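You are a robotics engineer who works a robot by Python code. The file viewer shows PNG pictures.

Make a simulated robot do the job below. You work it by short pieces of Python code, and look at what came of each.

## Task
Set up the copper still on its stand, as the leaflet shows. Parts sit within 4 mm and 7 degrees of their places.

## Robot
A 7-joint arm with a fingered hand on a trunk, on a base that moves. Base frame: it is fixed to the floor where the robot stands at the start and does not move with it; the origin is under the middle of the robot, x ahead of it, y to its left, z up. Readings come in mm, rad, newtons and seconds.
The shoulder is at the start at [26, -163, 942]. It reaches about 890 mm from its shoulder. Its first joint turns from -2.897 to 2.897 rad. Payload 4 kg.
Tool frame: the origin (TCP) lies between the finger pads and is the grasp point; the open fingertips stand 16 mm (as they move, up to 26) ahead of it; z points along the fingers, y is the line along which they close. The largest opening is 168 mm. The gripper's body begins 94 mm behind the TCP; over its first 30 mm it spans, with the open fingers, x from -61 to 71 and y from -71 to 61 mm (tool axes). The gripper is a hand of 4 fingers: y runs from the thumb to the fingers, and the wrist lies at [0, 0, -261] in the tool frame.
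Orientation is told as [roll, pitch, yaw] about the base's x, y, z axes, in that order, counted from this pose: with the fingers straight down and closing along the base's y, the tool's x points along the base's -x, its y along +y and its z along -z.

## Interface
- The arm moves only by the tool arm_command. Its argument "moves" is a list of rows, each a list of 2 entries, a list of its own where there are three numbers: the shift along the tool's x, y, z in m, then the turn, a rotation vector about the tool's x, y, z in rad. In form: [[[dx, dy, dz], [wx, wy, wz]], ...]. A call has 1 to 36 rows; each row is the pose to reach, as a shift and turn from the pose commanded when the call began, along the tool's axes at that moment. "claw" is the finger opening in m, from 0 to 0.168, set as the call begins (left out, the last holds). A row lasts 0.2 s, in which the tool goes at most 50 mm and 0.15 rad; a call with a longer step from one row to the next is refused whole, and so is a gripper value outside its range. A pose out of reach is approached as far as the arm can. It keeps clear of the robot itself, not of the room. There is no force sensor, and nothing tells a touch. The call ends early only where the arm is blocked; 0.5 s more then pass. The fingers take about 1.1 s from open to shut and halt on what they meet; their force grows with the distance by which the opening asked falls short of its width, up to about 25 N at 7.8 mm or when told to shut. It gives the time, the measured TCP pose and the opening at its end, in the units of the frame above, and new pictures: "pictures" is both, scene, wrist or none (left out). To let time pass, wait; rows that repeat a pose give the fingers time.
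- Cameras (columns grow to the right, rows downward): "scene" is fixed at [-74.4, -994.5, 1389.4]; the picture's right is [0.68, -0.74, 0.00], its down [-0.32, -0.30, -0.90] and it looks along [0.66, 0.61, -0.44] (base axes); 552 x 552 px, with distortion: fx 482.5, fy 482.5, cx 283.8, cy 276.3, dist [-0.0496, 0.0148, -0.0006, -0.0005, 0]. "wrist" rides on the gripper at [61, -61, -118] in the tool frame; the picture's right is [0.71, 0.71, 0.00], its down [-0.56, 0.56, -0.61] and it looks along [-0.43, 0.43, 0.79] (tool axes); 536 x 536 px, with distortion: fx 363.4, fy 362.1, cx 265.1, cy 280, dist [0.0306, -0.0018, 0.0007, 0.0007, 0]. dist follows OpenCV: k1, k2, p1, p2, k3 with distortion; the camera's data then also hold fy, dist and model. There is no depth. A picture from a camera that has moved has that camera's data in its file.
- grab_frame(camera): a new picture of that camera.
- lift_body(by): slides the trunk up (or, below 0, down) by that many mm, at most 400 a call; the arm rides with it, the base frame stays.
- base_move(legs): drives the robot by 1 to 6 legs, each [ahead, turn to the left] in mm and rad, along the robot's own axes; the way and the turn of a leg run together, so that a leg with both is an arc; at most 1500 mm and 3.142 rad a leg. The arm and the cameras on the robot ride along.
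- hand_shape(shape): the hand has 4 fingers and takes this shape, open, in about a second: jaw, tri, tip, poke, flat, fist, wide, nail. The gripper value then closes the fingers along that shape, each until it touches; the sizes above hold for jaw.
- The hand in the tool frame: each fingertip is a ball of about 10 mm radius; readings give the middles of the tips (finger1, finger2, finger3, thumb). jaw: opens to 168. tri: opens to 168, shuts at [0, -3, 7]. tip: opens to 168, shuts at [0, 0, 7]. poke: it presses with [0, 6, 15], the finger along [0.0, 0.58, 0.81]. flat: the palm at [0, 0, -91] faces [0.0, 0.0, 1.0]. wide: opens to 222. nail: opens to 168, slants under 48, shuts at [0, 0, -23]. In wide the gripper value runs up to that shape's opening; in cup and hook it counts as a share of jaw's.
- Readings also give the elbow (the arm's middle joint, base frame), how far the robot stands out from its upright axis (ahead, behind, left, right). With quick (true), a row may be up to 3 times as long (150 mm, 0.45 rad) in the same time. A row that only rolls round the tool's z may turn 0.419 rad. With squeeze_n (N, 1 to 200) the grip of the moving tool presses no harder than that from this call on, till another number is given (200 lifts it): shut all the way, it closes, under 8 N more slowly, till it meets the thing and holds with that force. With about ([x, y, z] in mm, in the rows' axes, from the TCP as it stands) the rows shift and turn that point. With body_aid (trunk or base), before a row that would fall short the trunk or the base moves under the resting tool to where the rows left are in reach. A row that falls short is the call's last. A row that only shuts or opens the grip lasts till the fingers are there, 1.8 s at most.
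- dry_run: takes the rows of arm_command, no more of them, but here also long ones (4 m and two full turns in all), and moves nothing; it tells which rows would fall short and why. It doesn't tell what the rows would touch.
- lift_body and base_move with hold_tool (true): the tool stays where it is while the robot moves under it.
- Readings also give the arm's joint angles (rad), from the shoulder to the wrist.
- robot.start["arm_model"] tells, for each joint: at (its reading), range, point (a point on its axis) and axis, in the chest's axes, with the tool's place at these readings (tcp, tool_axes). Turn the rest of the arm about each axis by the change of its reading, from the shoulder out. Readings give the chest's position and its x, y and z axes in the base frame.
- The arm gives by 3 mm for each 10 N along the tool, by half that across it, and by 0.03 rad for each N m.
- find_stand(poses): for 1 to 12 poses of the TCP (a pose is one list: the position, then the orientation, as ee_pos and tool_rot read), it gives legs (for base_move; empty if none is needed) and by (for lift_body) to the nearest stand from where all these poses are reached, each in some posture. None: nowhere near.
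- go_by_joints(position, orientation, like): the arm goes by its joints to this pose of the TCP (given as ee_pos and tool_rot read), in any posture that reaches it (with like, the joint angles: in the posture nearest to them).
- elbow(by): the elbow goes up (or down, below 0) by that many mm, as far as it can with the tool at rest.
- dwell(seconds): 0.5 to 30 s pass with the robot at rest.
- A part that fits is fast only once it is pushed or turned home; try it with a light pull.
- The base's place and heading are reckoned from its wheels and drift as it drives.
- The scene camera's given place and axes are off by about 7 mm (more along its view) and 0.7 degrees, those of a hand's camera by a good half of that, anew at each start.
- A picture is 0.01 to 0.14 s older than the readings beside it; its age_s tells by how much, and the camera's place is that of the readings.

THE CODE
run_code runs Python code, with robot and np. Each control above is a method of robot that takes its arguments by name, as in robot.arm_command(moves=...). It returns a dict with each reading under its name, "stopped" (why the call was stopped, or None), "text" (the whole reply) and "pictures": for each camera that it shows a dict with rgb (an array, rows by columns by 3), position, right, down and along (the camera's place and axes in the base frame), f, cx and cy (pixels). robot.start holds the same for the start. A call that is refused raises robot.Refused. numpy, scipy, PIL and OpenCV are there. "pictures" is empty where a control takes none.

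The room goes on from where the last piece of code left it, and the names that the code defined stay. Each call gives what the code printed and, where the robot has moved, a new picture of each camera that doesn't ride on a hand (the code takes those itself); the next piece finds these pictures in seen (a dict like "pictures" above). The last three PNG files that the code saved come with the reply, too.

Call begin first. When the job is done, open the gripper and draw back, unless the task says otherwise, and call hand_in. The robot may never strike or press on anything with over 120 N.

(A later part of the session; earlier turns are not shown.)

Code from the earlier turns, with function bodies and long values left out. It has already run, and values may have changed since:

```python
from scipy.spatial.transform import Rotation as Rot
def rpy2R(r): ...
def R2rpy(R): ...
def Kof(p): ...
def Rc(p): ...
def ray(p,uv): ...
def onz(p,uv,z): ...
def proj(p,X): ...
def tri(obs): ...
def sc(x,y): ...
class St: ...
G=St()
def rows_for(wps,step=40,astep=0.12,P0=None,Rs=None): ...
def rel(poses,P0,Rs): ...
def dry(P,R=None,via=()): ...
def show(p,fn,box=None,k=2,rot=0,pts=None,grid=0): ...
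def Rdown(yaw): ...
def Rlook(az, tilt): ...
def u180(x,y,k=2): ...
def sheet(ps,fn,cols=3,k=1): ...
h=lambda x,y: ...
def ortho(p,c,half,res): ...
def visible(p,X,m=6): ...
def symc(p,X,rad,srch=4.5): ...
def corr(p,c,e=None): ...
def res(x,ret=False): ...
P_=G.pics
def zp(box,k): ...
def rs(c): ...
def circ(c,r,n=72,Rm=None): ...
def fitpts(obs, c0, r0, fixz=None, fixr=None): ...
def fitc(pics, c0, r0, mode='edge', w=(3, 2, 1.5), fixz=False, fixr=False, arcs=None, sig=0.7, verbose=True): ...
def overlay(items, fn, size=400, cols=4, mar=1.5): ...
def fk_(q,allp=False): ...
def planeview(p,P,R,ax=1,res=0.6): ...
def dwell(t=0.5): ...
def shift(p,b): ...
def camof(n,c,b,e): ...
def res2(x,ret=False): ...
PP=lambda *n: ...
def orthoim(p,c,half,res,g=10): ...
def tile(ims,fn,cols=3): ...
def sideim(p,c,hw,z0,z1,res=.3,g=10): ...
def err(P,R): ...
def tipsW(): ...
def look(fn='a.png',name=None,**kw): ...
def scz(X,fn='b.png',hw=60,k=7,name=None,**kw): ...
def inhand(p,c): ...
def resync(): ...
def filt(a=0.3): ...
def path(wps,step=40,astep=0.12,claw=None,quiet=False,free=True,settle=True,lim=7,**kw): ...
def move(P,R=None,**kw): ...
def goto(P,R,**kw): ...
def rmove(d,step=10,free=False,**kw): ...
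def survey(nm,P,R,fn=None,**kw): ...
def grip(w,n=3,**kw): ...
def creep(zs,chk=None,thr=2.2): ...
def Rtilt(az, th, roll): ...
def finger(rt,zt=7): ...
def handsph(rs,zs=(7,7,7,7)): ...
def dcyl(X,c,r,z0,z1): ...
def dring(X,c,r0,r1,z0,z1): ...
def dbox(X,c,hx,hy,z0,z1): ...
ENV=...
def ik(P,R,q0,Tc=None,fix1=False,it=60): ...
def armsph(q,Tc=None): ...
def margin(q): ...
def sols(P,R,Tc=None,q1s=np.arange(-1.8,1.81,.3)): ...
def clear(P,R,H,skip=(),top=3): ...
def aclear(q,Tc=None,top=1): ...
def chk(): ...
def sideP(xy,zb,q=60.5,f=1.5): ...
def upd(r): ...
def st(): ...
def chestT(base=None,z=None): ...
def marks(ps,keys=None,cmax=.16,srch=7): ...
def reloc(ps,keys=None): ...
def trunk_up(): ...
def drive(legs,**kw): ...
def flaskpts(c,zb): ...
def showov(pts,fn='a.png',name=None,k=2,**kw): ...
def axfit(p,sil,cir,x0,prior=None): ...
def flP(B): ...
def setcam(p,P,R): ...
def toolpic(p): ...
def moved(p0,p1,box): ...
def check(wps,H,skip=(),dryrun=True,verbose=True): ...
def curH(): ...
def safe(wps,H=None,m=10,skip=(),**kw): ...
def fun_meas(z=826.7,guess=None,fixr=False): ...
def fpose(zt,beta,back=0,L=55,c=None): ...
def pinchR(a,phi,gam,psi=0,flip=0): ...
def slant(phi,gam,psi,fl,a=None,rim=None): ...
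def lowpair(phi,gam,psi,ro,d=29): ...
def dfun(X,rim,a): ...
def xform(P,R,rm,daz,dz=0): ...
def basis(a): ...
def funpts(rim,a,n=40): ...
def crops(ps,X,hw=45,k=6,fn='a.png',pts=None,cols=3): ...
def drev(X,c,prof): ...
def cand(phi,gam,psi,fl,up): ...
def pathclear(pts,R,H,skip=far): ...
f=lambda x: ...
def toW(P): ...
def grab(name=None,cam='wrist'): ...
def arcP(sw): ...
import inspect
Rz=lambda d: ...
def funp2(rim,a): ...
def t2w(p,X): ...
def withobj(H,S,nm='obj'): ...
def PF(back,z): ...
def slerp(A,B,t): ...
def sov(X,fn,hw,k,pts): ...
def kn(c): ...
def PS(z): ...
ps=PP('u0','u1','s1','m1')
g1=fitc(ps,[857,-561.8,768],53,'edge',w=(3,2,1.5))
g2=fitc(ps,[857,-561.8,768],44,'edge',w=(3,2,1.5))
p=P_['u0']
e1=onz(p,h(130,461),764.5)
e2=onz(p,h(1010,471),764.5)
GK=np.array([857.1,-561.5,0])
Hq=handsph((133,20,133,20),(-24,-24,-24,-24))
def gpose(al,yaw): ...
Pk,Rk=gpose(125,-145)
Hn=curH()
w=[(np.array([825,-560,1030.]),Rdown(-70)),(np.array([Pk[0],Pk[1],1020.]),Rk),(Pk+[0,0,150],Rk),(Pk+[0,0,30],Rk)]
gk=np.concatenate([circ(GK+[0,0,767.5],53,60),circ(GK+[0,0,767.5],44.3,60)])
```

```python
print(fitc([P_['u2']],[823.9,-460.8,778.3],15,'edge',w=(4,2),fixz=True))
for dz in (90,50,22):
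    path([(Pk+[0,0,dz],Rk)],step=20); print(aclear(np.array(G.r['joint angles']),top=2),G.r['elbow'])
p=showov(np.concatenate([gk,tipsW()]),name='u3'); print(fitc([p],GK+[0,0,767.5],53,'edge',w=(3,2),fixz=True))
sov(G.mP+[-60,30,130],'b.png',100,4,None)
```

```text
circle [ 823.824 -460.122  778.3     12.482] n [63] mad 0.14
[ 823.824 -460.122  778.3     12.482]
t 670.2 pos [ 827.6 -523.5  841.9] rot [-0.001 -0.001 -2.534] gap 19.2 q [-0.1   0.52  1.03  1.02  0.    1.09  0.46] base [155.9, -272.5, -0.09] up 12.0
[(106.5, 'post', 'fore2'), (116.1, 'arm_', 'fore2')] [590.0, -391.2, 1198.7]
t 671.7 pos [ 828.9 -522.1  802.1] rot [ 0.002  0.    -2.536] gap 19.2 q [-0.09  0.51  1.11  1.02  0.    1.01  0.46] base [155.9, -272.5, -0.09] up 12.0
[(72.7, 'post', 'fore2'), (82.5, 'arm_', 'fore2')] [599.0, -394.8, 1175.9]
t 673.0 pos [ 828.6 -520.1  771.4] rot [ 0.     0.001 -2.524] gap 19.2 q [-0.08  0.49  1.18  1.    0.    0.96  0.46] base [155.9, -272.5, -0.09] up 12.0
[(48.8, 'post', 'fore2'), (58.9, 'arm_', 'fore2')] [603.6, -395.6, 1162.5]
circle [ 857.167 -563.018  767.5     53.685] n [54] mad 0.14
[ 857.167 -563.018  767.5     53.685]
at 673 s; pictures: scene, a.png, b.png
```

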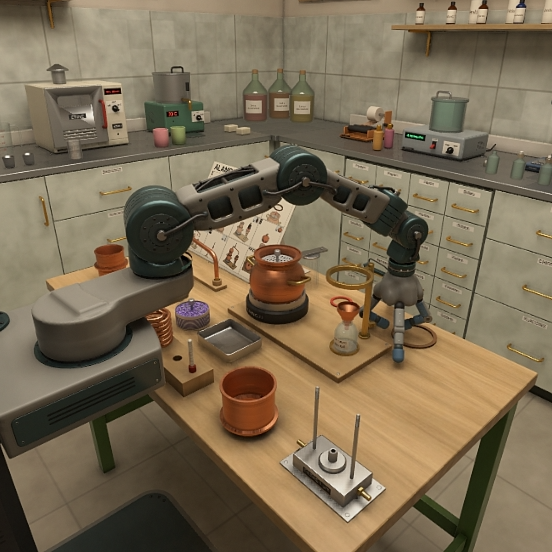

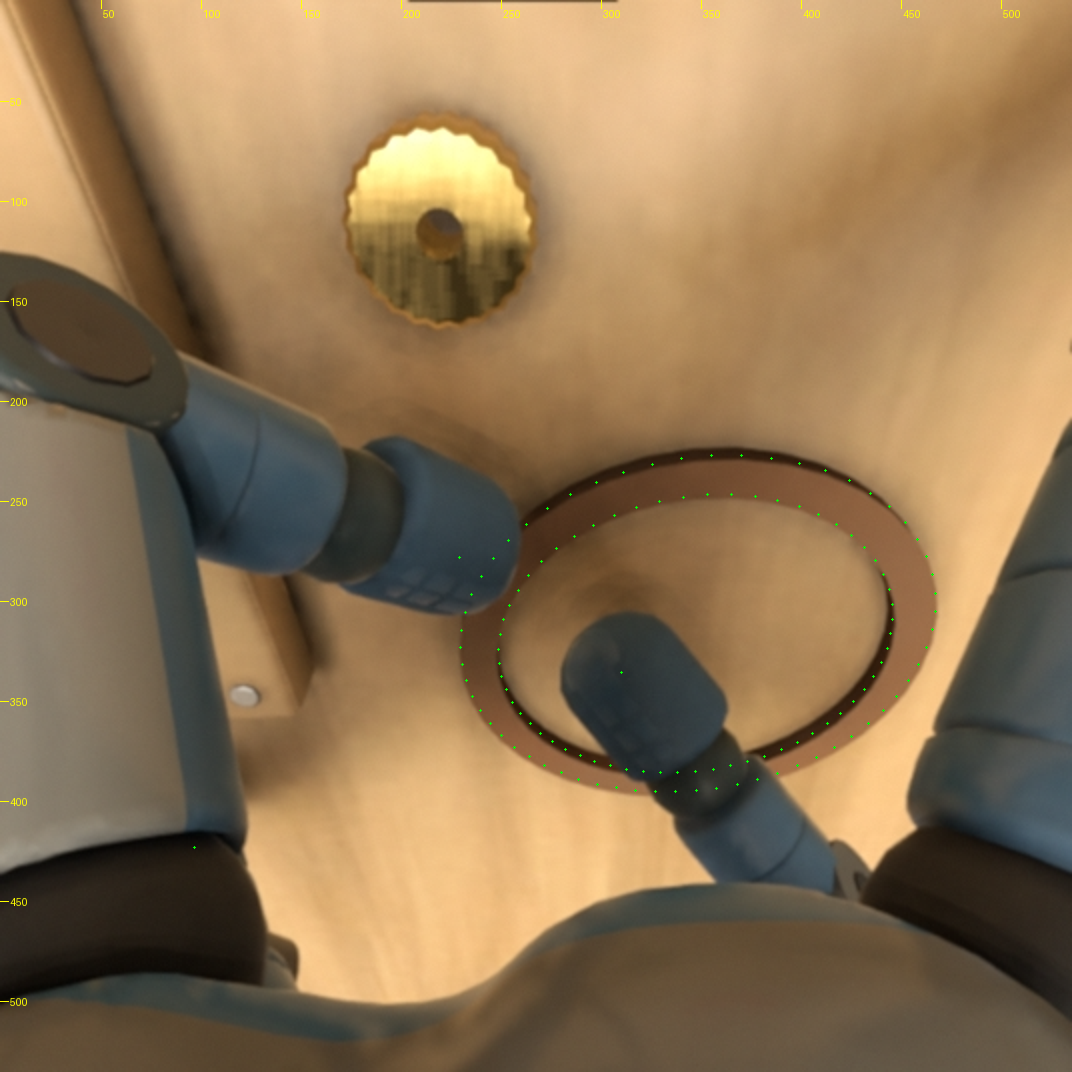

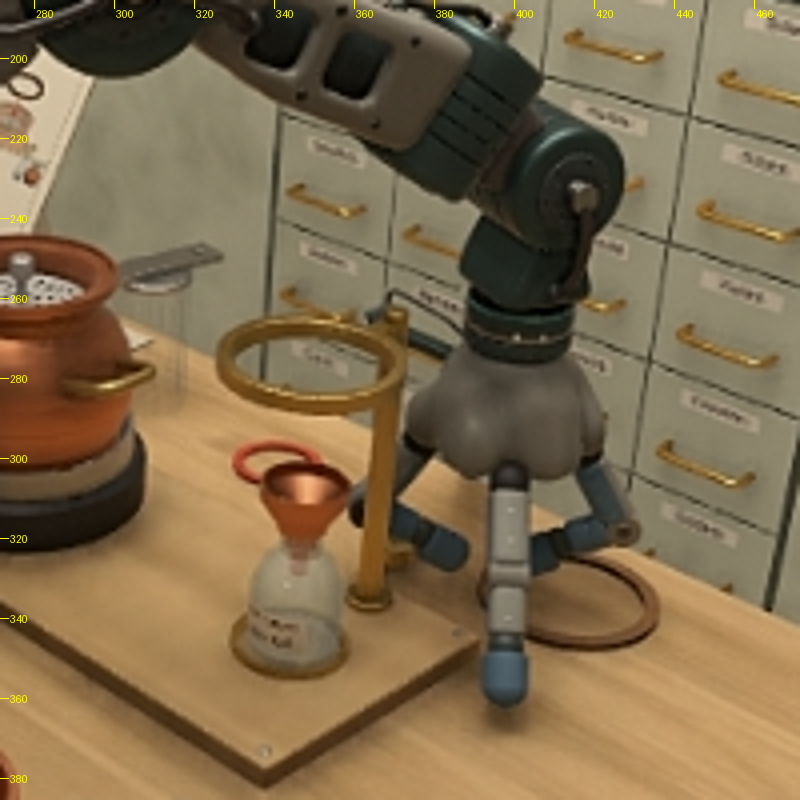

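```python
def creep2(zs,thr=4.5):
    for z in zs:
        move((G.P[0],G.P[1],z),None,step=4,free=False,quiet=True)
        e=G.mP-G.P; a=Rot.from_matrix(G.mR@G.R.T).as_rotvec()
        print('z',z,'e',e.round(1),'a',(a*1000).round(0),G.r['fingertips'],G.r['finger_gap'],'tipz',tipsW()[:,2].round(1))
        if e[2]>thr: break
creep2([763,759,756,753.5])
p=showov(np.concatenate([gk,tipsW()]),name='u4')
sov(G.mP+[0,0,25],'b.png',45,9,None)
```

```text
z 763 e [ 0.6  0.7 -0.3] a [ 0. -1.  5.] [[124.9, -0.7, -13.2], [0.9, 19.7, -23.0], [-124.1, 1.0, -13.2], [-0.6, -18.7, -22.3]] 19.2 tipz [776.  785.7 775.8 785. ]
z 759 e [-0.7  1.   0.7] a [ 0. -1.  5.] [[124.9, -0.7, -13.2], [0.9, 19.7, -23.0], [-124.1, 1.0, -13.2], [-0.6, -18.7, -22.3]] 19.2 tipz [773.  782.7 772.8 782. ]
z 756 e [ 0.2 -0.   3.4] a [-2. -1.  4.] [[126.6, 0.5, -13.9], [0.9, 19.7, -23.0], [-125.5, 0.4, -14.3], [-0.6, -18.7, -22.3]] 19.2 tipz [773.3 782.4 773.7 781.7]
z 753.5 e [ 1.  -1.   4.3] a [-3. -2.  4.] [[126.6, 0.5, -13.9], [0.9, 19.7, -23.0], [-125.6, -0.7, -15.5], [-0.6, -18.7, -22.3]] 19.2 tipz [771.7 780.9 773.3 780. ]
at 677 s; pictures: scene, a.png, b.png
```

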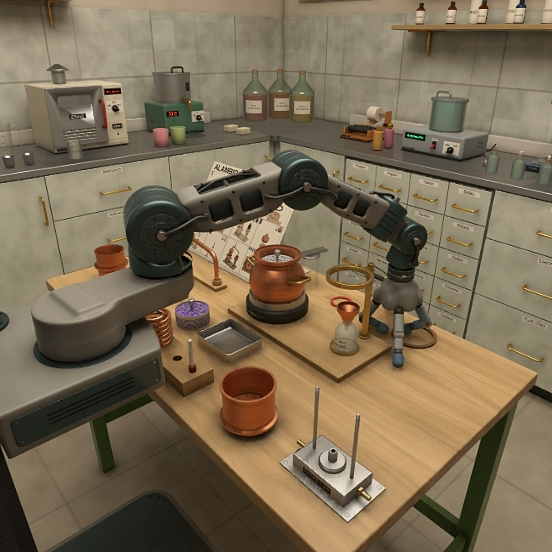

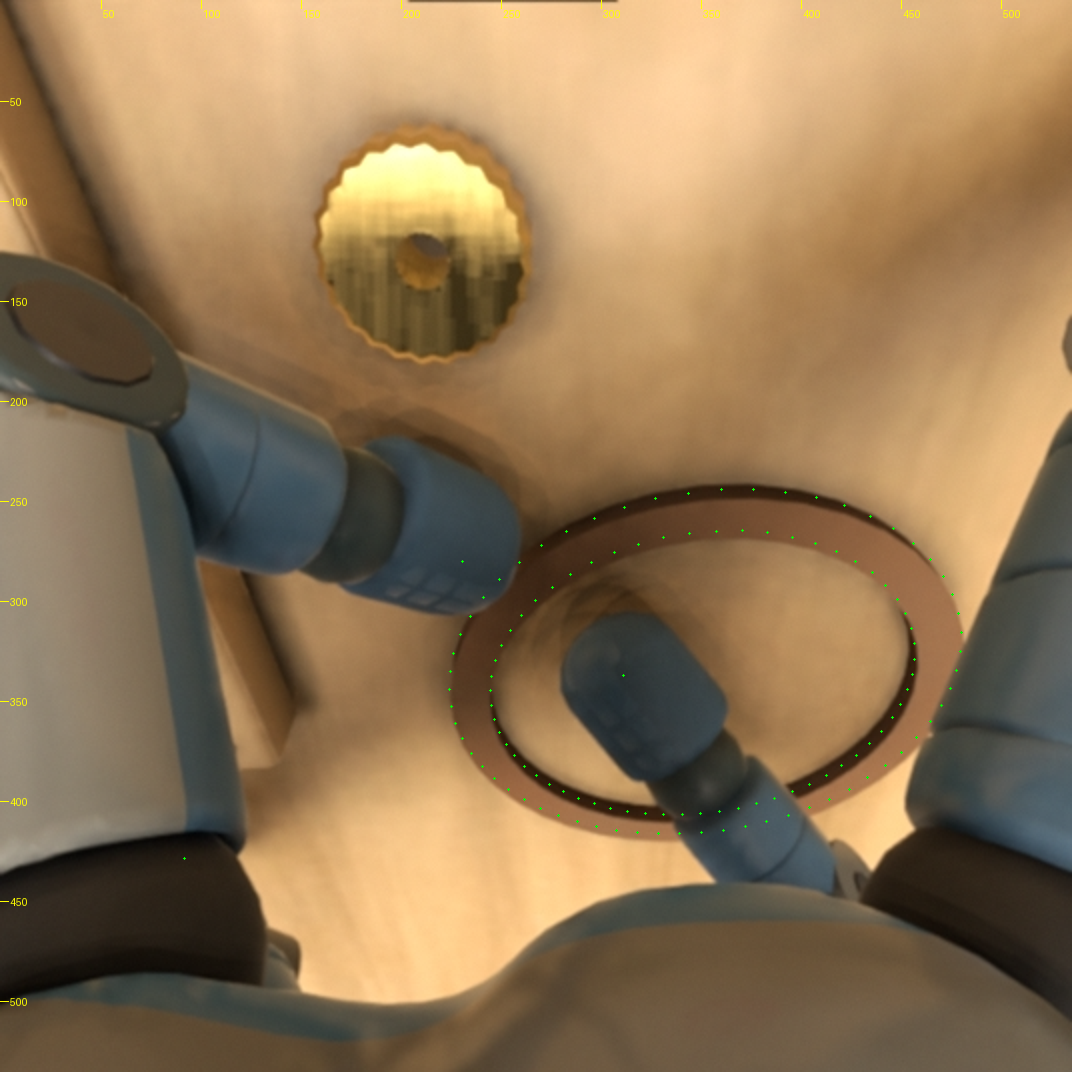

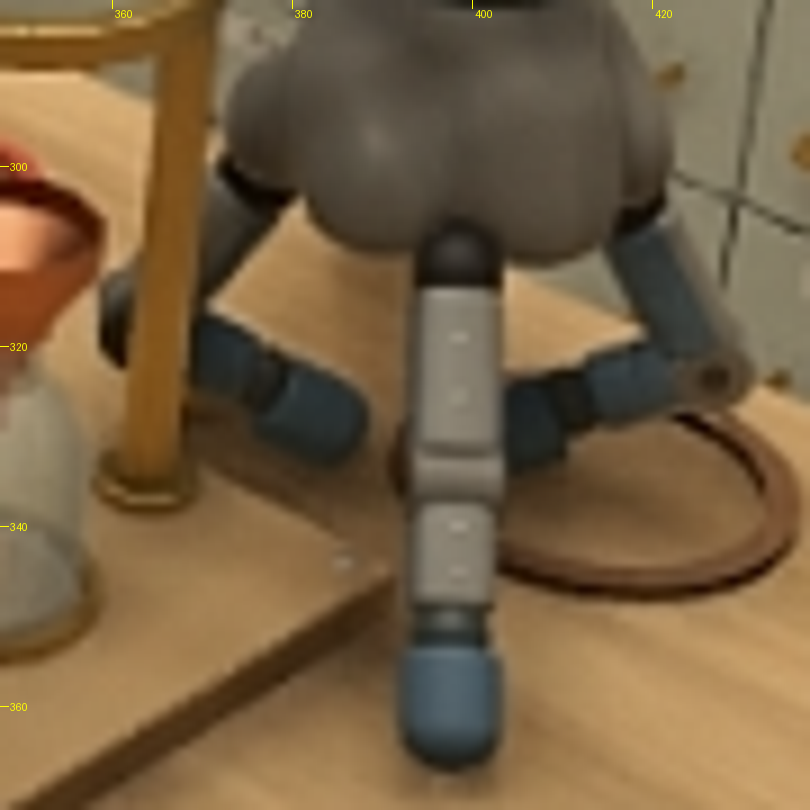

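```python
move(Pk+[0,0,25],Rk,step=8,free=False,quiet=True)
safe([(Pk+[0,0,60],Rk),(Pk+[15,-25,130],Rk),(np.array([835,-565,1010.]),Rk)],Hn,m=12,step=25)
upd(robot.hand_shape(shape='jaw')); grip(122,3)
Rj=Rdown(-140); Pj=GK+[0,0,780.3]; Hj=curH()
w=[(Pj+[-12,0,200],Rj),(Pj+[0,0,100],Rj),(Pj+[0,0,8],Rj)]
print(check(w,Hj))
safe(w,Hj,m=5,step=25); print(aclear(np.array(G.r['joint angles']),top=2))
p=showov(np.concatenate([gk,tipsW()]),name='u5')
```

```text
t 682.0 pos [ 835.8 -565.6 1009.1] rot [ 0.     0.    -2.525] gap 19.2 q [ 0.21  0.18  1.01  0.46 -0.    1.67  0.48] base [155.9, -272.5, -0.09] up 12.0
gap 123.2 [[69.7, -0.1, 7.0], [0.3, 69.2, 7.2], [-70.2, -0.5, 7.3], [-0.2, -70.1, 6.8]] tcp [836.3, -565.6, 1004.4]
[ 845. -562.  980.] [(33.2, 'post', 'f3'), (42.5, 'arm_', 'f3')]
[ 857. -562.  880.] [(31.1, 'post', 'f3'), (40.5, 'arm_', 'f3')]
[ 857. -562.  788.] [(6.0, 'table', 'f2'), (24.6, 'nut2', 'f3')]
every row is in reach
6.0
t 687.8 pos [ 856.8 -561.9  786.8] rot [-0.002 -0.002 -2.445] gap 123.6 q [0.19 0.18 1.33 0.64 0.   1.18 0.42] base [155.9, -272.5, -0.09] up 12.0
[(71.6, 'post', 'fore'), (79.0, 'arm_', 'fore')]
at 688 s; pictures: scene, a.png
```

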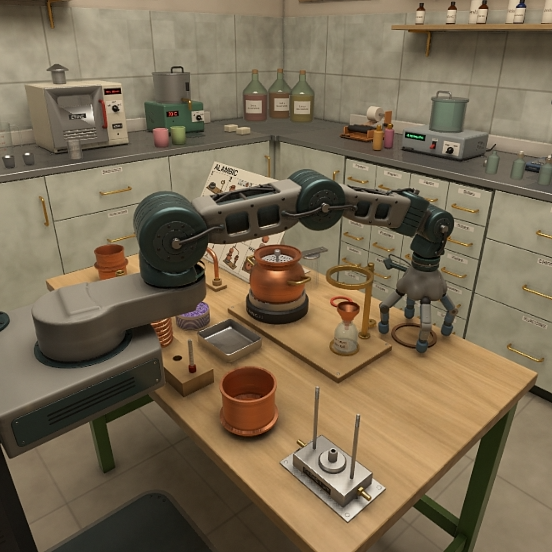

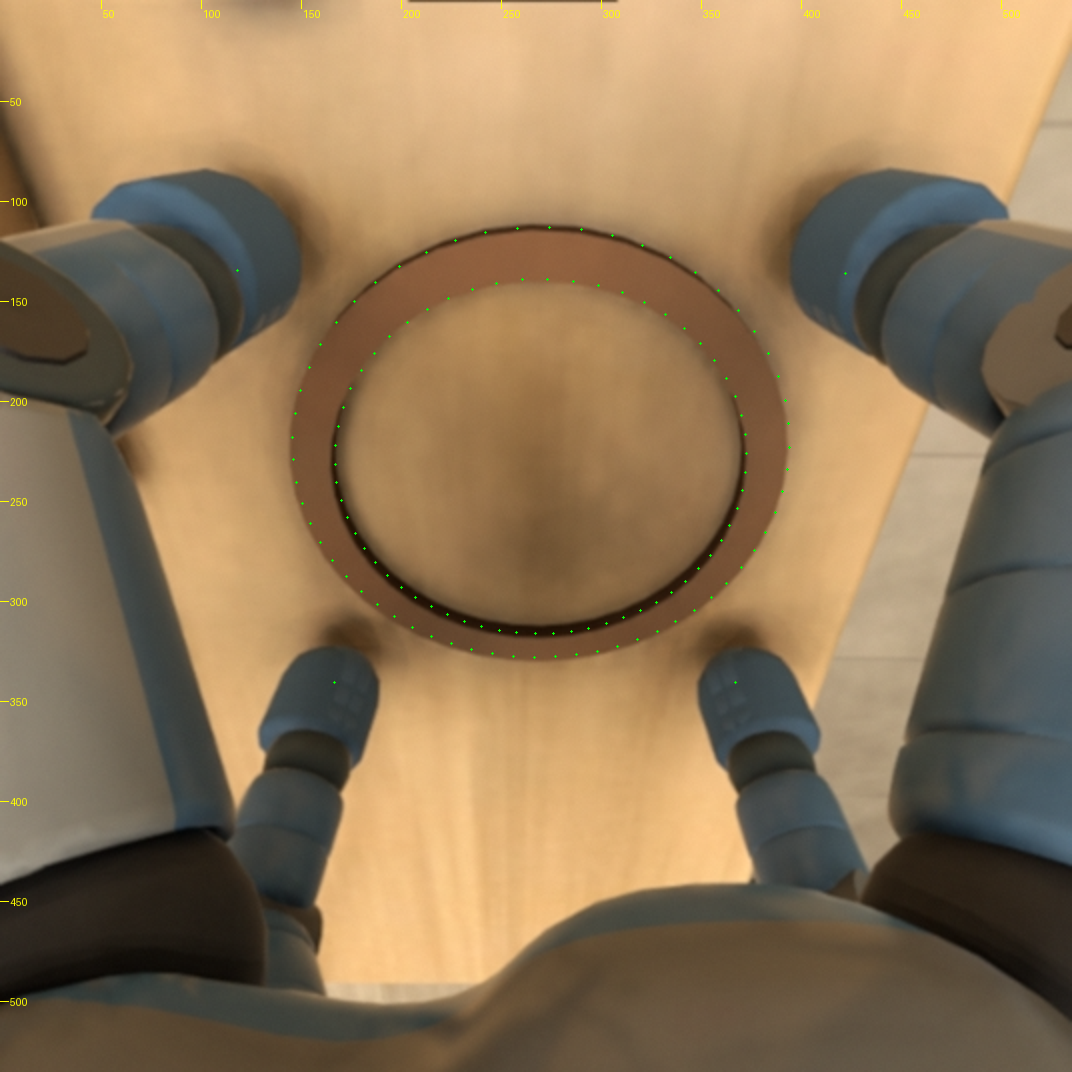

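```python
grip(110,3)
creep2([783,781,779.5,778.3],thr=1.8)
grip(0,5,squeeze_n=5); dwell(); print(G.r['fingertips'],G.mP-G.P)
p=showov(np.concatenate([gk,tipsW()]),name='u6')
```

```text
gap 111.8 [[64.0, 1.6, 6.8], [0.1, 64.1, 6.7], [-63.8, 0.2, 6.9], [0.7, -65.6, 7.3]] tcp [857.3, -561.9, 782.2]
z 783 e [-0.  -0.1 -0.6] a [ 0.  2. -1.] [[64.0, 1.6, 6.8], [0.1, 64.1, 6.7], [-63.8, 0.2, 6.9], [0.7, -65.6, 7.3]] 111.9 tipz [775.5 775.6 775.6 775.2]
z 781 e [-1.2  0.6  0.8] a [-1.  1. -1.] [[64.0, 1.6, 6.8], [0.1, 64.1, 6.7], [-63.8, 0.2, 6.9], [0.7, -65.6, 7.3]] 111.8 tipz [774.9 775.1 775.  774.5]
z 779.5 e [-1.   0.7  2. ] a [-1. -0. -1.] [[64.0, 1.6, 6.8], [-0.1, 63.7, 6.4], [-63.8, 0.2, 6.9], [0.3, -65.0, 6.2]] 108.8 tipz [774.6 775.1 774.7 775.3]
gap 89.3 [[54.3, 0.6, 6.1], [0.2, 52.9, 6.2], [-54.0, -0.8, 6.4], [0.6, -54.8, 6.2]] tcp [858.8, -561.6, 778.5]
[[50.0, 0.2, 6.2], [0.0, 49.0, 5.9], [-50.0, 0.0, 7.0], [0.2, -50.2, 6.0]] [0.273 0.545 5.9  ]
at 695 s; pictures: scene, a.png
```

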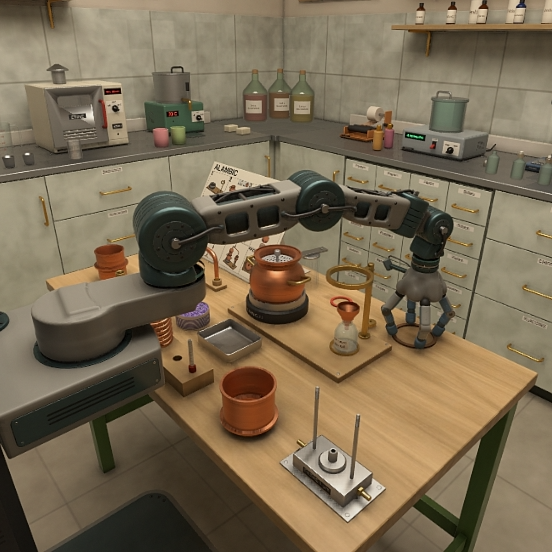

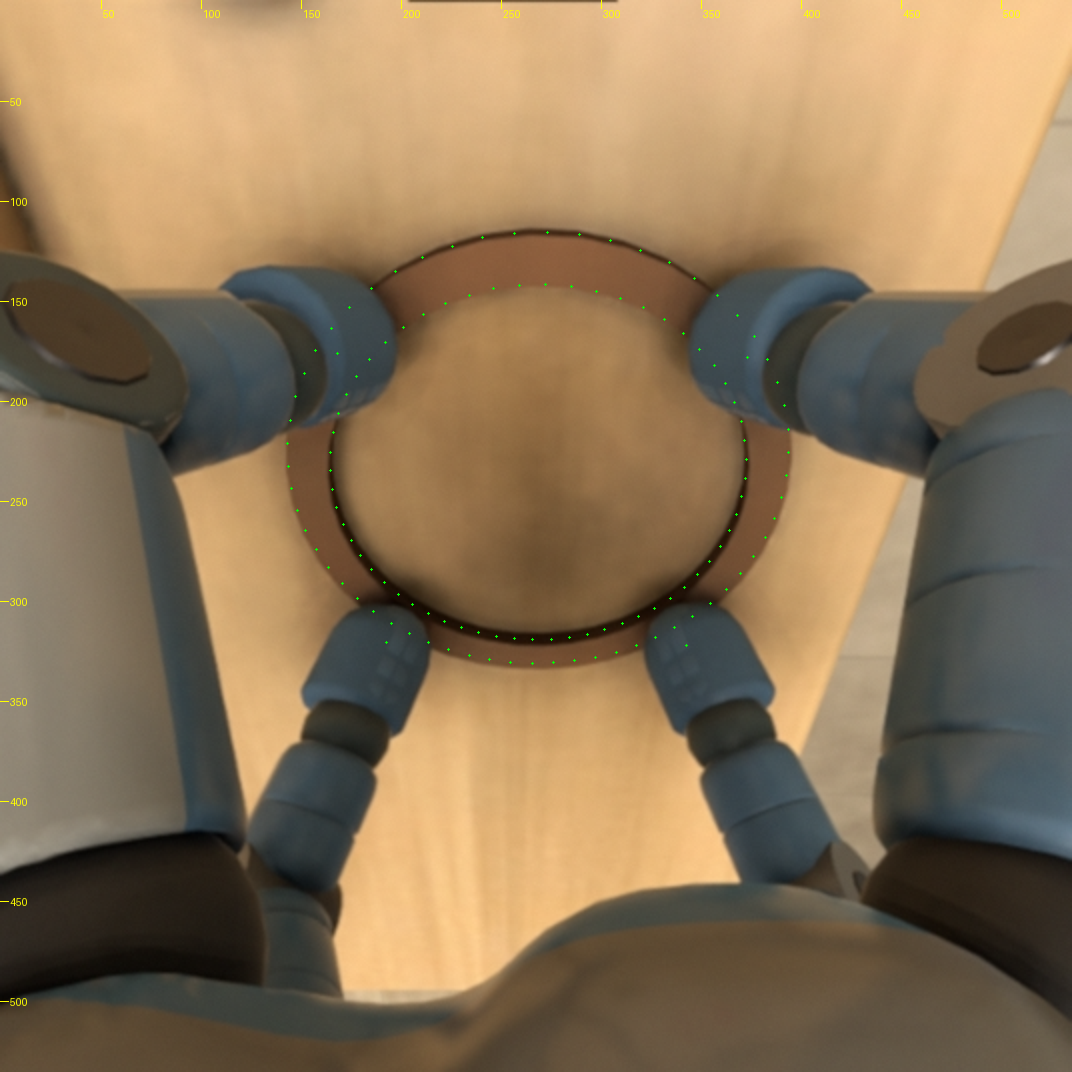

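```python
path([(Pj+[0,0,14],Rj)],step=7,claw=85,free=False); grip(52,3,squeeze_n=200)
p=P_['u2']; E1=onz(p,h(260,816),764.5); E2=onz(p,h(640,800),764.5); print(E1,E2)
p=P_['s2']; print(onz(p,h(210,649),764.5),onz(p,h(889,470),764.5),onz(p,h(968,10),764.5))
p=P_['s0']; print(onz(p,h(160,295),764.5),onz(p,h(511,618),764.5),onz(p,h(970,449),764.5))
print([ENV['table'](np.array([X],float)) for X in [(650,-900,760),(650,-790,770),(1000,-500,760)]])
p=showov(np.concatenate([gk,tipsW()]),name='u7')
```

```text
t 696.0 pos [ 857.2 -560.2  794.2] rot [-0.002 -0.002 -2.445] gap 84.7 q [0.19 0.18 1.31 0.65 0.   1.18 0.41] base [155.9, -272.5, -0.09] up 12.0
gap 51.2 [[34.6, 0.2, 7.4], [-0.5, 34.8, 7.2], [-34.8, 0.0, 6.9], [0.0, -34.9, 7.2]] tcp [857.7, -560.2, 789.5]
[ 611.215 -797.53   764.5  ] [ 838.328 -821.303  764.5  ]
[ 631.522 -799.897  764.5  ] [ 910.138 -827.232  764.5  ] [ 923.86  -680.049  764.5  ]
[ 715.515 -806.636  764.5  ] [ 909.641 -824.037  764.5  ] [ 933.357 -624.999  764.5  ]
[array([97.719]), array([6.]), array([60.354])]
at 698 s; pictures: scene, a.png
```

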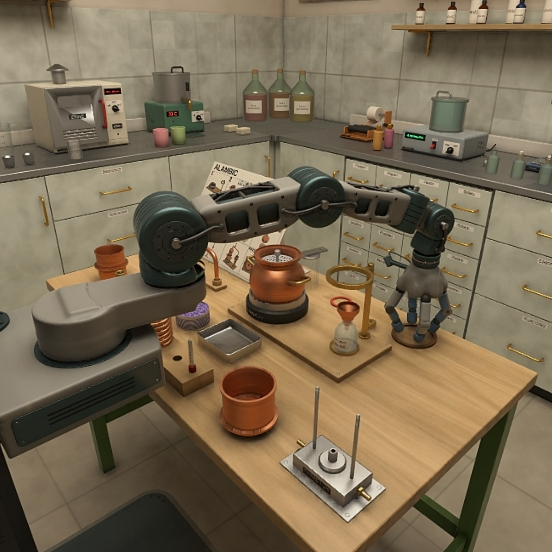

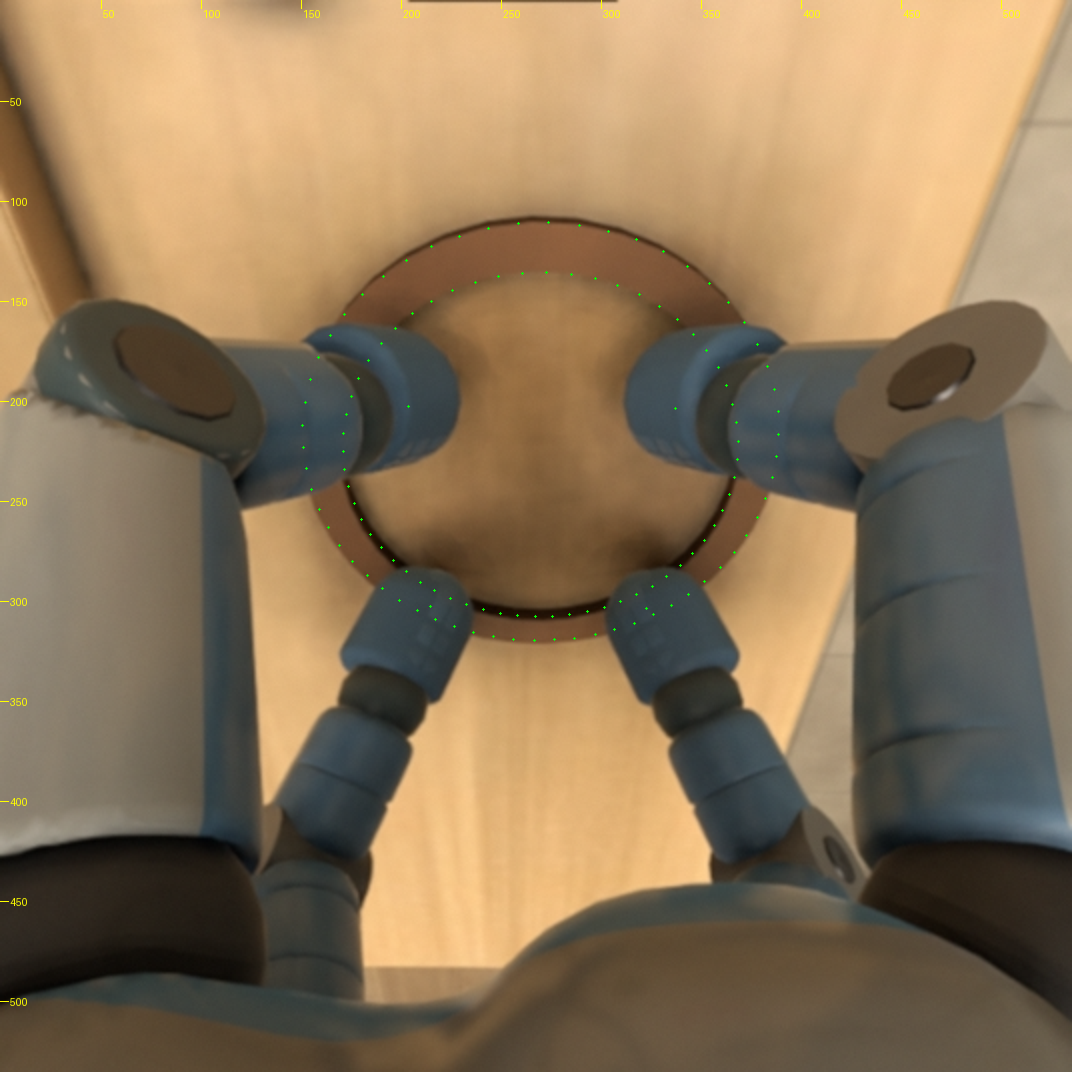

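```python
Hd=curH(); GT=np.array([690,-738,0.]); du=(GT-GK)/np.linalg.norm(GT-GK)
print(check([(GK+[0,0,781],Rj),(GT+[0,0,781],Rj)],Hd,['table']))
path([(GK+[0,0,784],Rj)],step=5,quiet=True); creep2([780.7])
path([(GK+30*du+[0,0,780.7],Rj)],step=5,free=False); print(G.mP-G.P)
p=grab('u8'); c=fitc([p],GK+26*du+[0,0,767],53.3,'edge',w=(6,3,2),fixz=True,fixr=True); print(c[:2]-G.mP[:2])
show(p,'a.png',k=1.5,pts=proj(p,circ(c[:3],53.3,60)))
```

```text
[ 857. -562.  781.] [(41.8, 'nut2', 'f3'), (45.2, 'board', 'f3')]
[ 690. -738.  781.] [(15.7, 'board', 'f3'), (43.6, 'post', 'cam')]
every row is in reach
15.7
z 780.7 e [-0.2 -0.3  1.4] a [-1.  1. -1.] [[34.6, 0.2, 7.4], [-0.5, 34.8, 7.2], [-34.8, 0.0, 6.9], [0.0, -34.9, 7.2]] 51.3 tipz [774.6 774.9 775.3 774.9]
t 702.6 pos [ 835.8 -583.1  781.8] rot [-0.001  0.    -2.444] gap 52.7 q [ 0.19  0.23  1.27  0.77 -0.    1.1   0.36] base [155.9, -272.5, -0.09] up 12.0
[-0.683  0.206  1.1  ]
circle [ 837.499 -581.04   767.      53.301] n [79] mad 1.06
[1.707 2.039]
at 703 s; pictures: scene, a.png
```

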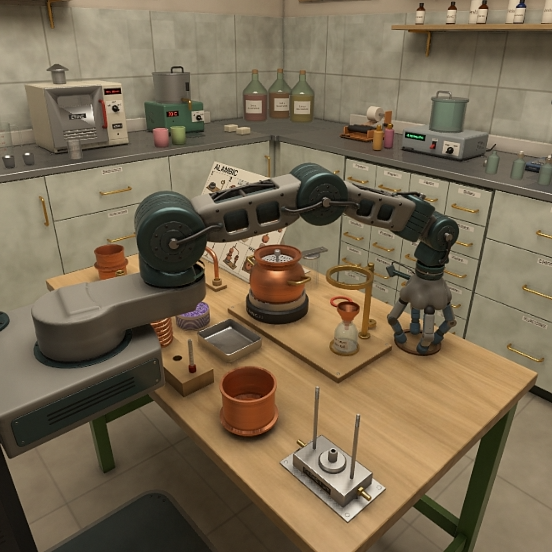

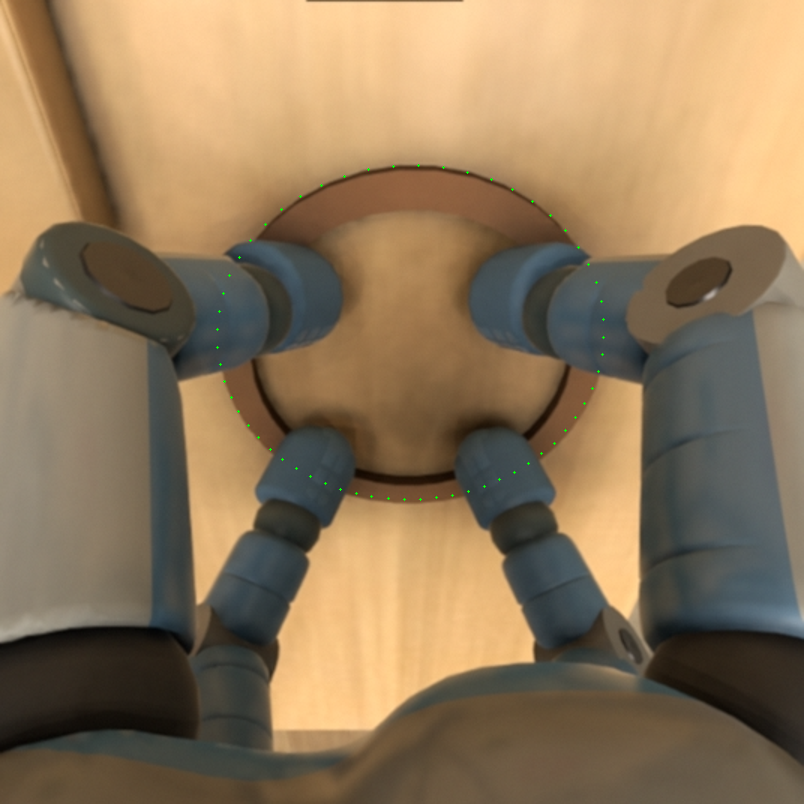

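```python
for s in (100,170,np.linalg.norm(GT-GK)+2):
    path([(GK+s*du+[0,0,780.9],Rj)],step=8,free=False,quiet=True); p=grab('u8')
    c=fitc([p],G.mP*[1,1,0]-2.5*du+[0,0,767],53.3,'edge',w=(6,3,2),fixz=True,fixr=True); print(G.mP-G.P,c[:2]-G.mP[:2])
    if np.linalg.norm(c[:2]-G.mP[:2])>7 or (G.mP-G.P)[2]>3.5: break
rmove([0,0,15],step=5); move(G.P+[0,0,70],None); grip(150,2); p=grab('u9')
g1=fitc([p],c[:3],53.5,'edge',w=(4,2,1.5),fixz=True); g2=fitc([p],c[:3],44,'edge',w=(4,2,1.5),fixz=True)
show(p,'a.png',k=2,grid=50,pts=proj(p,circ(g1[:3],g1[3],60)))
```

```text
circle [ 787.323 -633.22   767.      53.3  ] n [64] mad 0.75
[-0.422  0.504  1.4  ] [-0.604  0.394]
circle [ 740.337 -681.89   767.      53.3  ] n [57] mad 0.56
[-0.46   0.503  1.1  ] [0.573 2.558]
circle [ 688.273 -736.543  767.      53.3  ] n [72] mad 0.82
[-1.522  0.167  1.2  ] [1.17  2.742]
t 712.7 pos [ 688.5 -738.1  796.2] rot [-0.001 -0.002 -2.443] gap 52.2 q [ 0.36  0.43  1.1   1.05  0.    0.99 -0.  ] base [155.9, -272.5, -0.09] up 12.0
t 714.0 pos [ 686.3 -737.9  865.2] rot [-0.001 -0.002 -2.443] gap 52.2 q [ 0.33  0.47  0.97  1.05  0.    1.13 -0.01] base [155.9, -272.5, -0.09] up 12.0
gap 149.6 [[84.3, -0.5, 6.8], [0.7, 83.5, 7.4], [-83.9, -0.4, 7.1], [0.3, -84.8, 5.6]] tcp [686.7, -737.8, 860.5]
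circle [ 688.44  -736.156  767.      53.556] n [90] mad 0.24
circle [ 688.603 -735.191  767.      43.48 ] n [78] mad 0.03
at 715 s; pictures: scene, a.png
```

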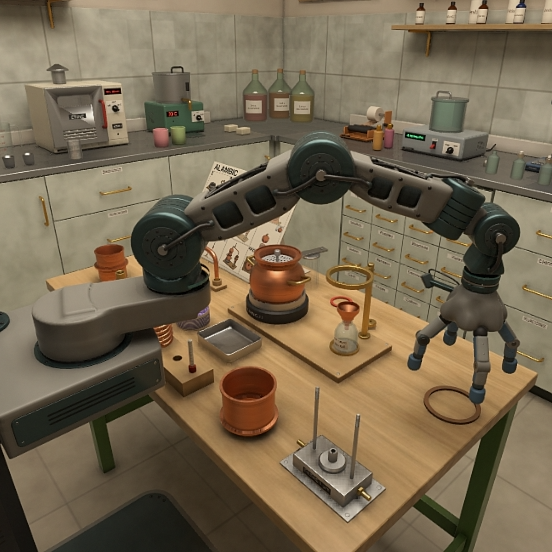

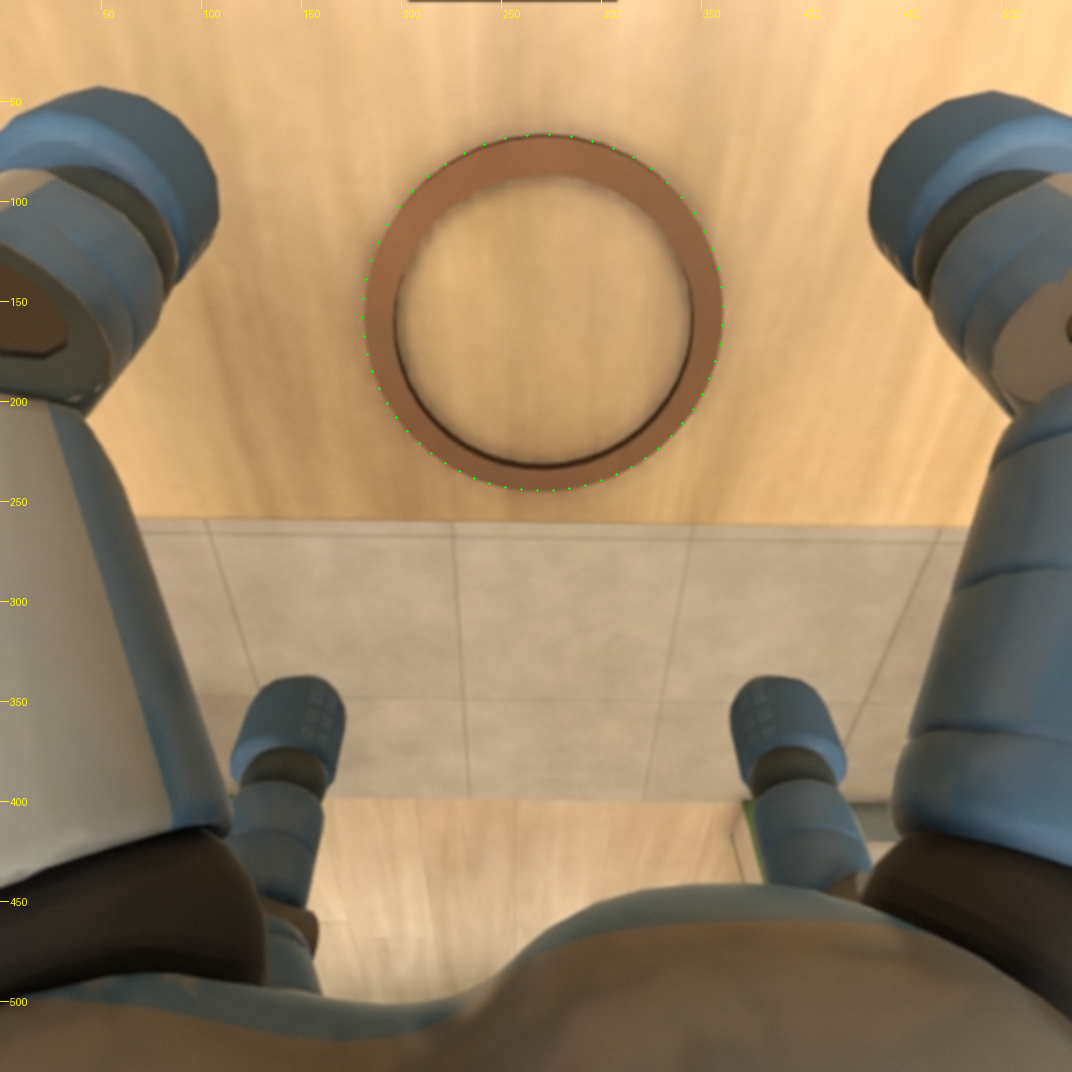

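```python
GK=np.array([688.5,-735.8,0]); gk=np.concatenate([circ(GK+[0,0,767.5],53,60),circ(GK+[0,0,767.5],44.3,60)])
Rk=Rtilt(84.5,7.5,180); ey=Rk[:,1]; print(ey)
NP=GK-48.7*ey+[0,0,774.8]; Pk=NP+23.5*Rk[:,2]
move(Pk+[0,0,110],Rk)
upd(robot.hand_shape(shape='nail'))
for w_ in (20,8,4,1,20): grip(w_,4,squeeze_n=200)
Hn=curH(); print(clear(Pk,Rk,Hn,top=3)); S=Hn[0]; X=Pk+S[:,:3]@Rk.T; d=ENV['table'](X)-S[:,3]
for f in ('f0','f1','f2','f3'): print(f,min(d[i] for i,n in enumerate(Hn[1]) if n==f).round(1))
```

```text
[ 0.995 -0.096  0.   ]
t 717.5 pos [ 639.7 -728.3  861.3] rot [-0.001  0.131 -1.668] gap 149.7 q [ 0.43  0.48  0.9   1.21 -0.19  1.13 -0.73] base [155.9, -272.5, -0.09] up 12.0
gap 20.3 [[124.3, 0.3, -12.9], [-0.7, 19.9, -22.2], [-123.5, 0.5, -13.1], [0.0, -19.9, -22.0]] tcp [640.2, -728.2, 856.6]
gap 8.5 [[124.4, 0.5, -12.1], [0.0, 13.4, -23.3], [-123.5, 0.5, -13.1], [0.9, -14.1, -23.2]] tcp [640.2, -728.2, 856.6]
gap 3.2 [[124.1, 0.1, -13.4], [-0.4, 11.3, -23.1], [-123.5, 0.5, -13.1], [0.4, -10.6, -22.6]] tcp [640.2, -728.2, 856.6]
gap 0.0 [[110.1, -0.3, -2.4], [0.4, 6.1, -23.5], [-109.6, 0.7, -0.9], [-0.2, -6.5, -23.7]] tcp [640.1, -728.2, 856.6]
gap 19.6 [[124.1, -0.2, -11.8], [-0.9, 19.8, -23.0], [-124.1, 0.3, -12.6], [0.1, -18.8, -23.4]] tcp [640.2, -728.2, 856.6]
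[(-0.7, 'table', 'f1'), (52.9, 'board', 'f0'), (85.0, 'lring', 'f0')]
f0 4.4
f1 -0.7
f2 23.5
f3 -0.3
at 727 s; pictures: scene
```

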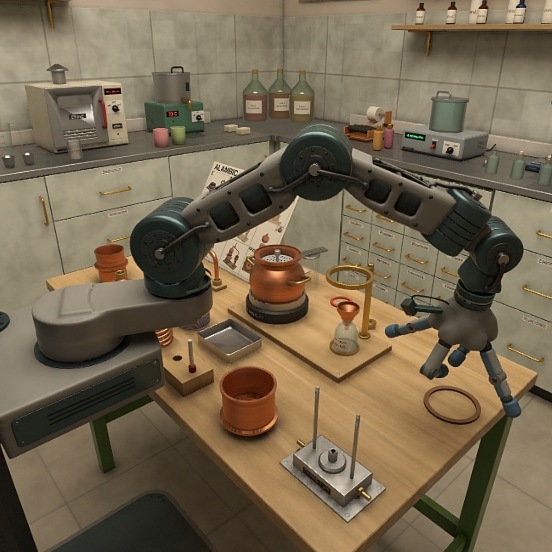

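```python
path([(Pk+[0,0,12],Rk)],step=15); p=grab('v0'); c=fitc([p],GK+[0,0,767],53.3,'edge',w=(4,2,1.5),fixz=True,fixr=True)
z0=Pk[2]; creep2([z0+5,z0+2,z0,z0-1.5],thr=1.7)
p=showov(np.concatenate([gk,tipsW()]),name='v1')
sov(G.mP+[10,0,25],'b.png',45,9,None)
```

```text
t 729.3 pos [ 640.9 -727.8  764.1] rot [-0.001  0.131 -1.668] gap 19.5 q [ 0.45  0.44  1.11  1.18 -0.14  0.95 -0.77] base [155.9, -272.5, -0.09] up 12.0
circle [ 687.472 -736.101  767.      53.3  ] n [41] mad 0.19
z 756.5010457577154 e [ 1.  -0.6  0.6] a [ 0.  1. -1.] [[124.1, -0.2, -11.8], [-0.9, 19.8, -23.0], [-124.1, 0.3, -12.6], [0.1, -18.8, -23.4]] 19.5 tipz [785.  779.8 753.4 780.3]
z 753.5010457577154 e [0.9 0.6 0.3] a [ 0.  1. -1.] [[124.1, -0.2, -11.8], [-0.9, 19.8, -23.0], [-124.1, 0.3, -12.6], [0.1, -18.8, -23.4]] 19.5 tipz [781.7 776.5 750.1 777. ]
z 751.5010457577154 e [ 0.5 -0.3  1.1] a [-1.  1. -1.] [[124.1, -0.2, -11.8], [-0.9, 19.8, -23.0], [-124.1, 0.3, -12.6], [0.2, -19.9, -23.2]] 20.4 tipz [780.4 775.3 749.  775.6]
z 750.0010457577154 e [0.3 0.1 0.7] a [-1.  1. -1.] [[124.1, -0.2, -11.8], [0.5, 18.6, -23.8], [-124.1, 0.3, -12.6], [0.2, -20.2, -24.0]] 20.4 tipz [778.5 774.3 747.1 774.5]
at 733 s; pictures: scene, a.png, b.png
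```

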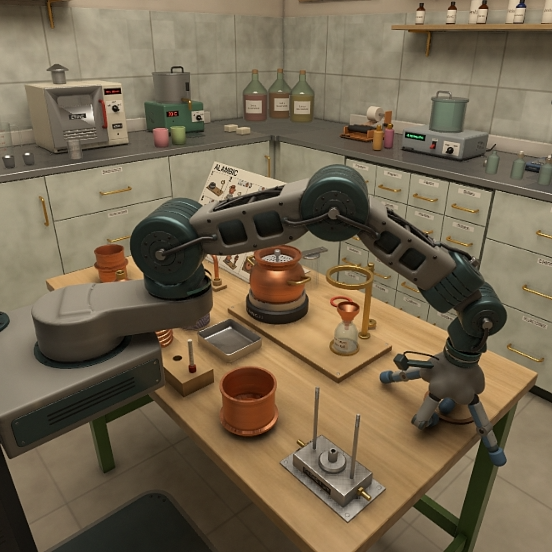

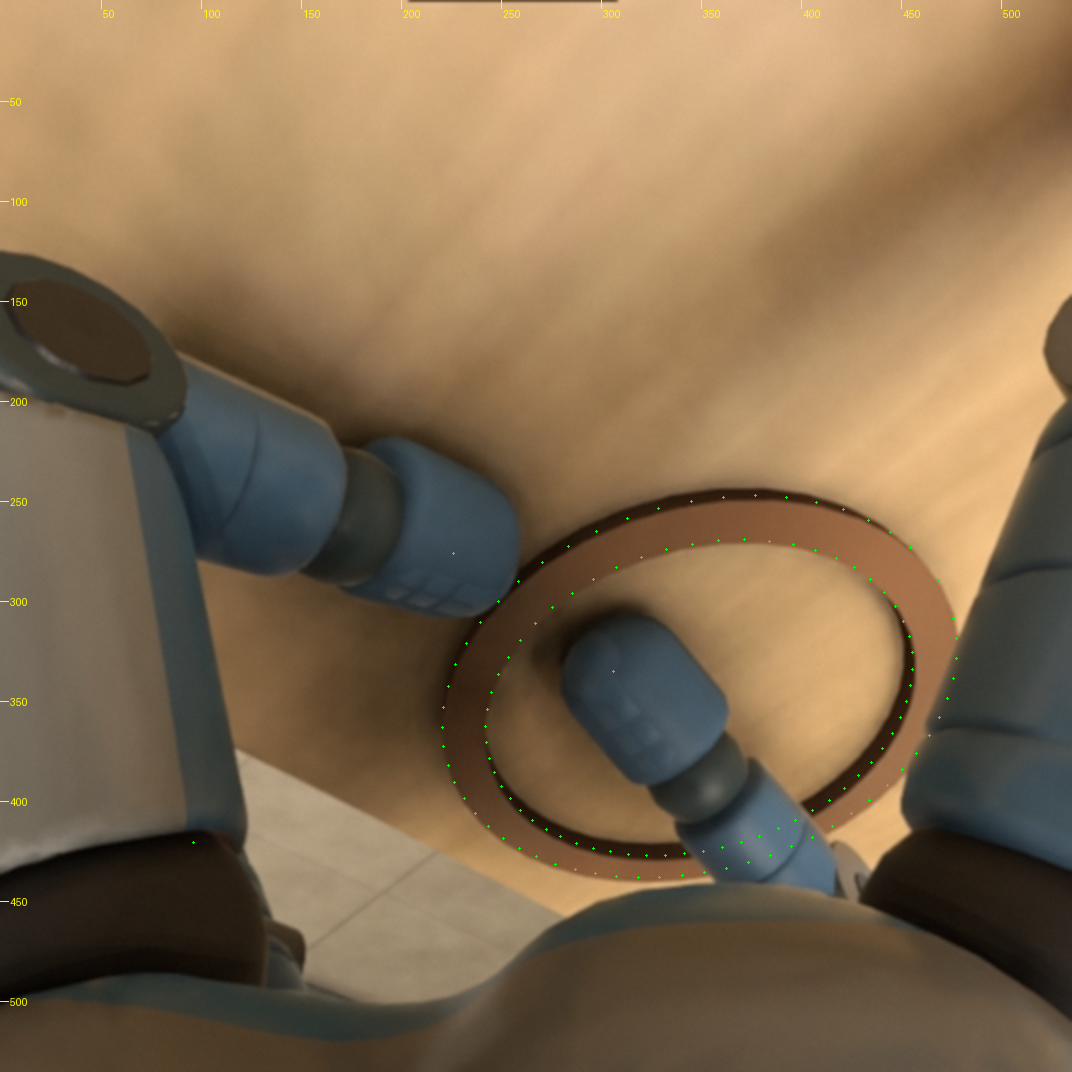

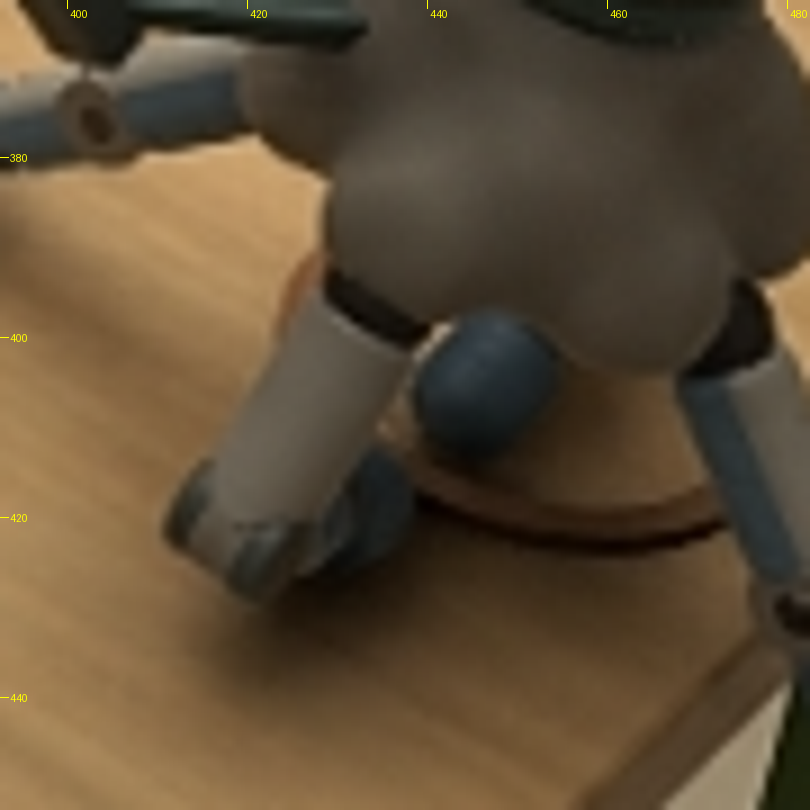

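```python
creep2([z0-2.8])
grip(4,5,squeeze_n=5); dwell(); print(G.r['fingertips'],G.r['finger_gap'],G.mP-G.P,tipsW()[:,2])
p=showov(np.concatenate([gk,tipsW()]),name='v2')
```

```text
z 748.7010457577154 e [ 0.8 -0.   1.9] a [-2. -1. -2.] [[124.1, -0.2, -11.8], [0.5, 18.6, -23.8], [-124.1, 0.3, -12.6], [0.2, -20.2, -24.0]] 19.6 tipz [778.3 774.3 747.1 774.4]
gap 5.8 [[115.7, -0.6, -5.6], [0.0, 11.2, -24.7], [-106.3, -0.2, 0.9], [-0.1, -10.9, -24.0]] tcp [643.6, -727.1, 745.2]
[[114.2, 0.0, -6.3], [0.0, 11.2, -24.7], [-100.9, 1.3, 3.7], [-0.1, -10.9, -24.0]] 4.9 [2.703 0.984 1.499] [772.486 774.633 732.354 773.969]
at 737 s; pictures: scene, a.png
```

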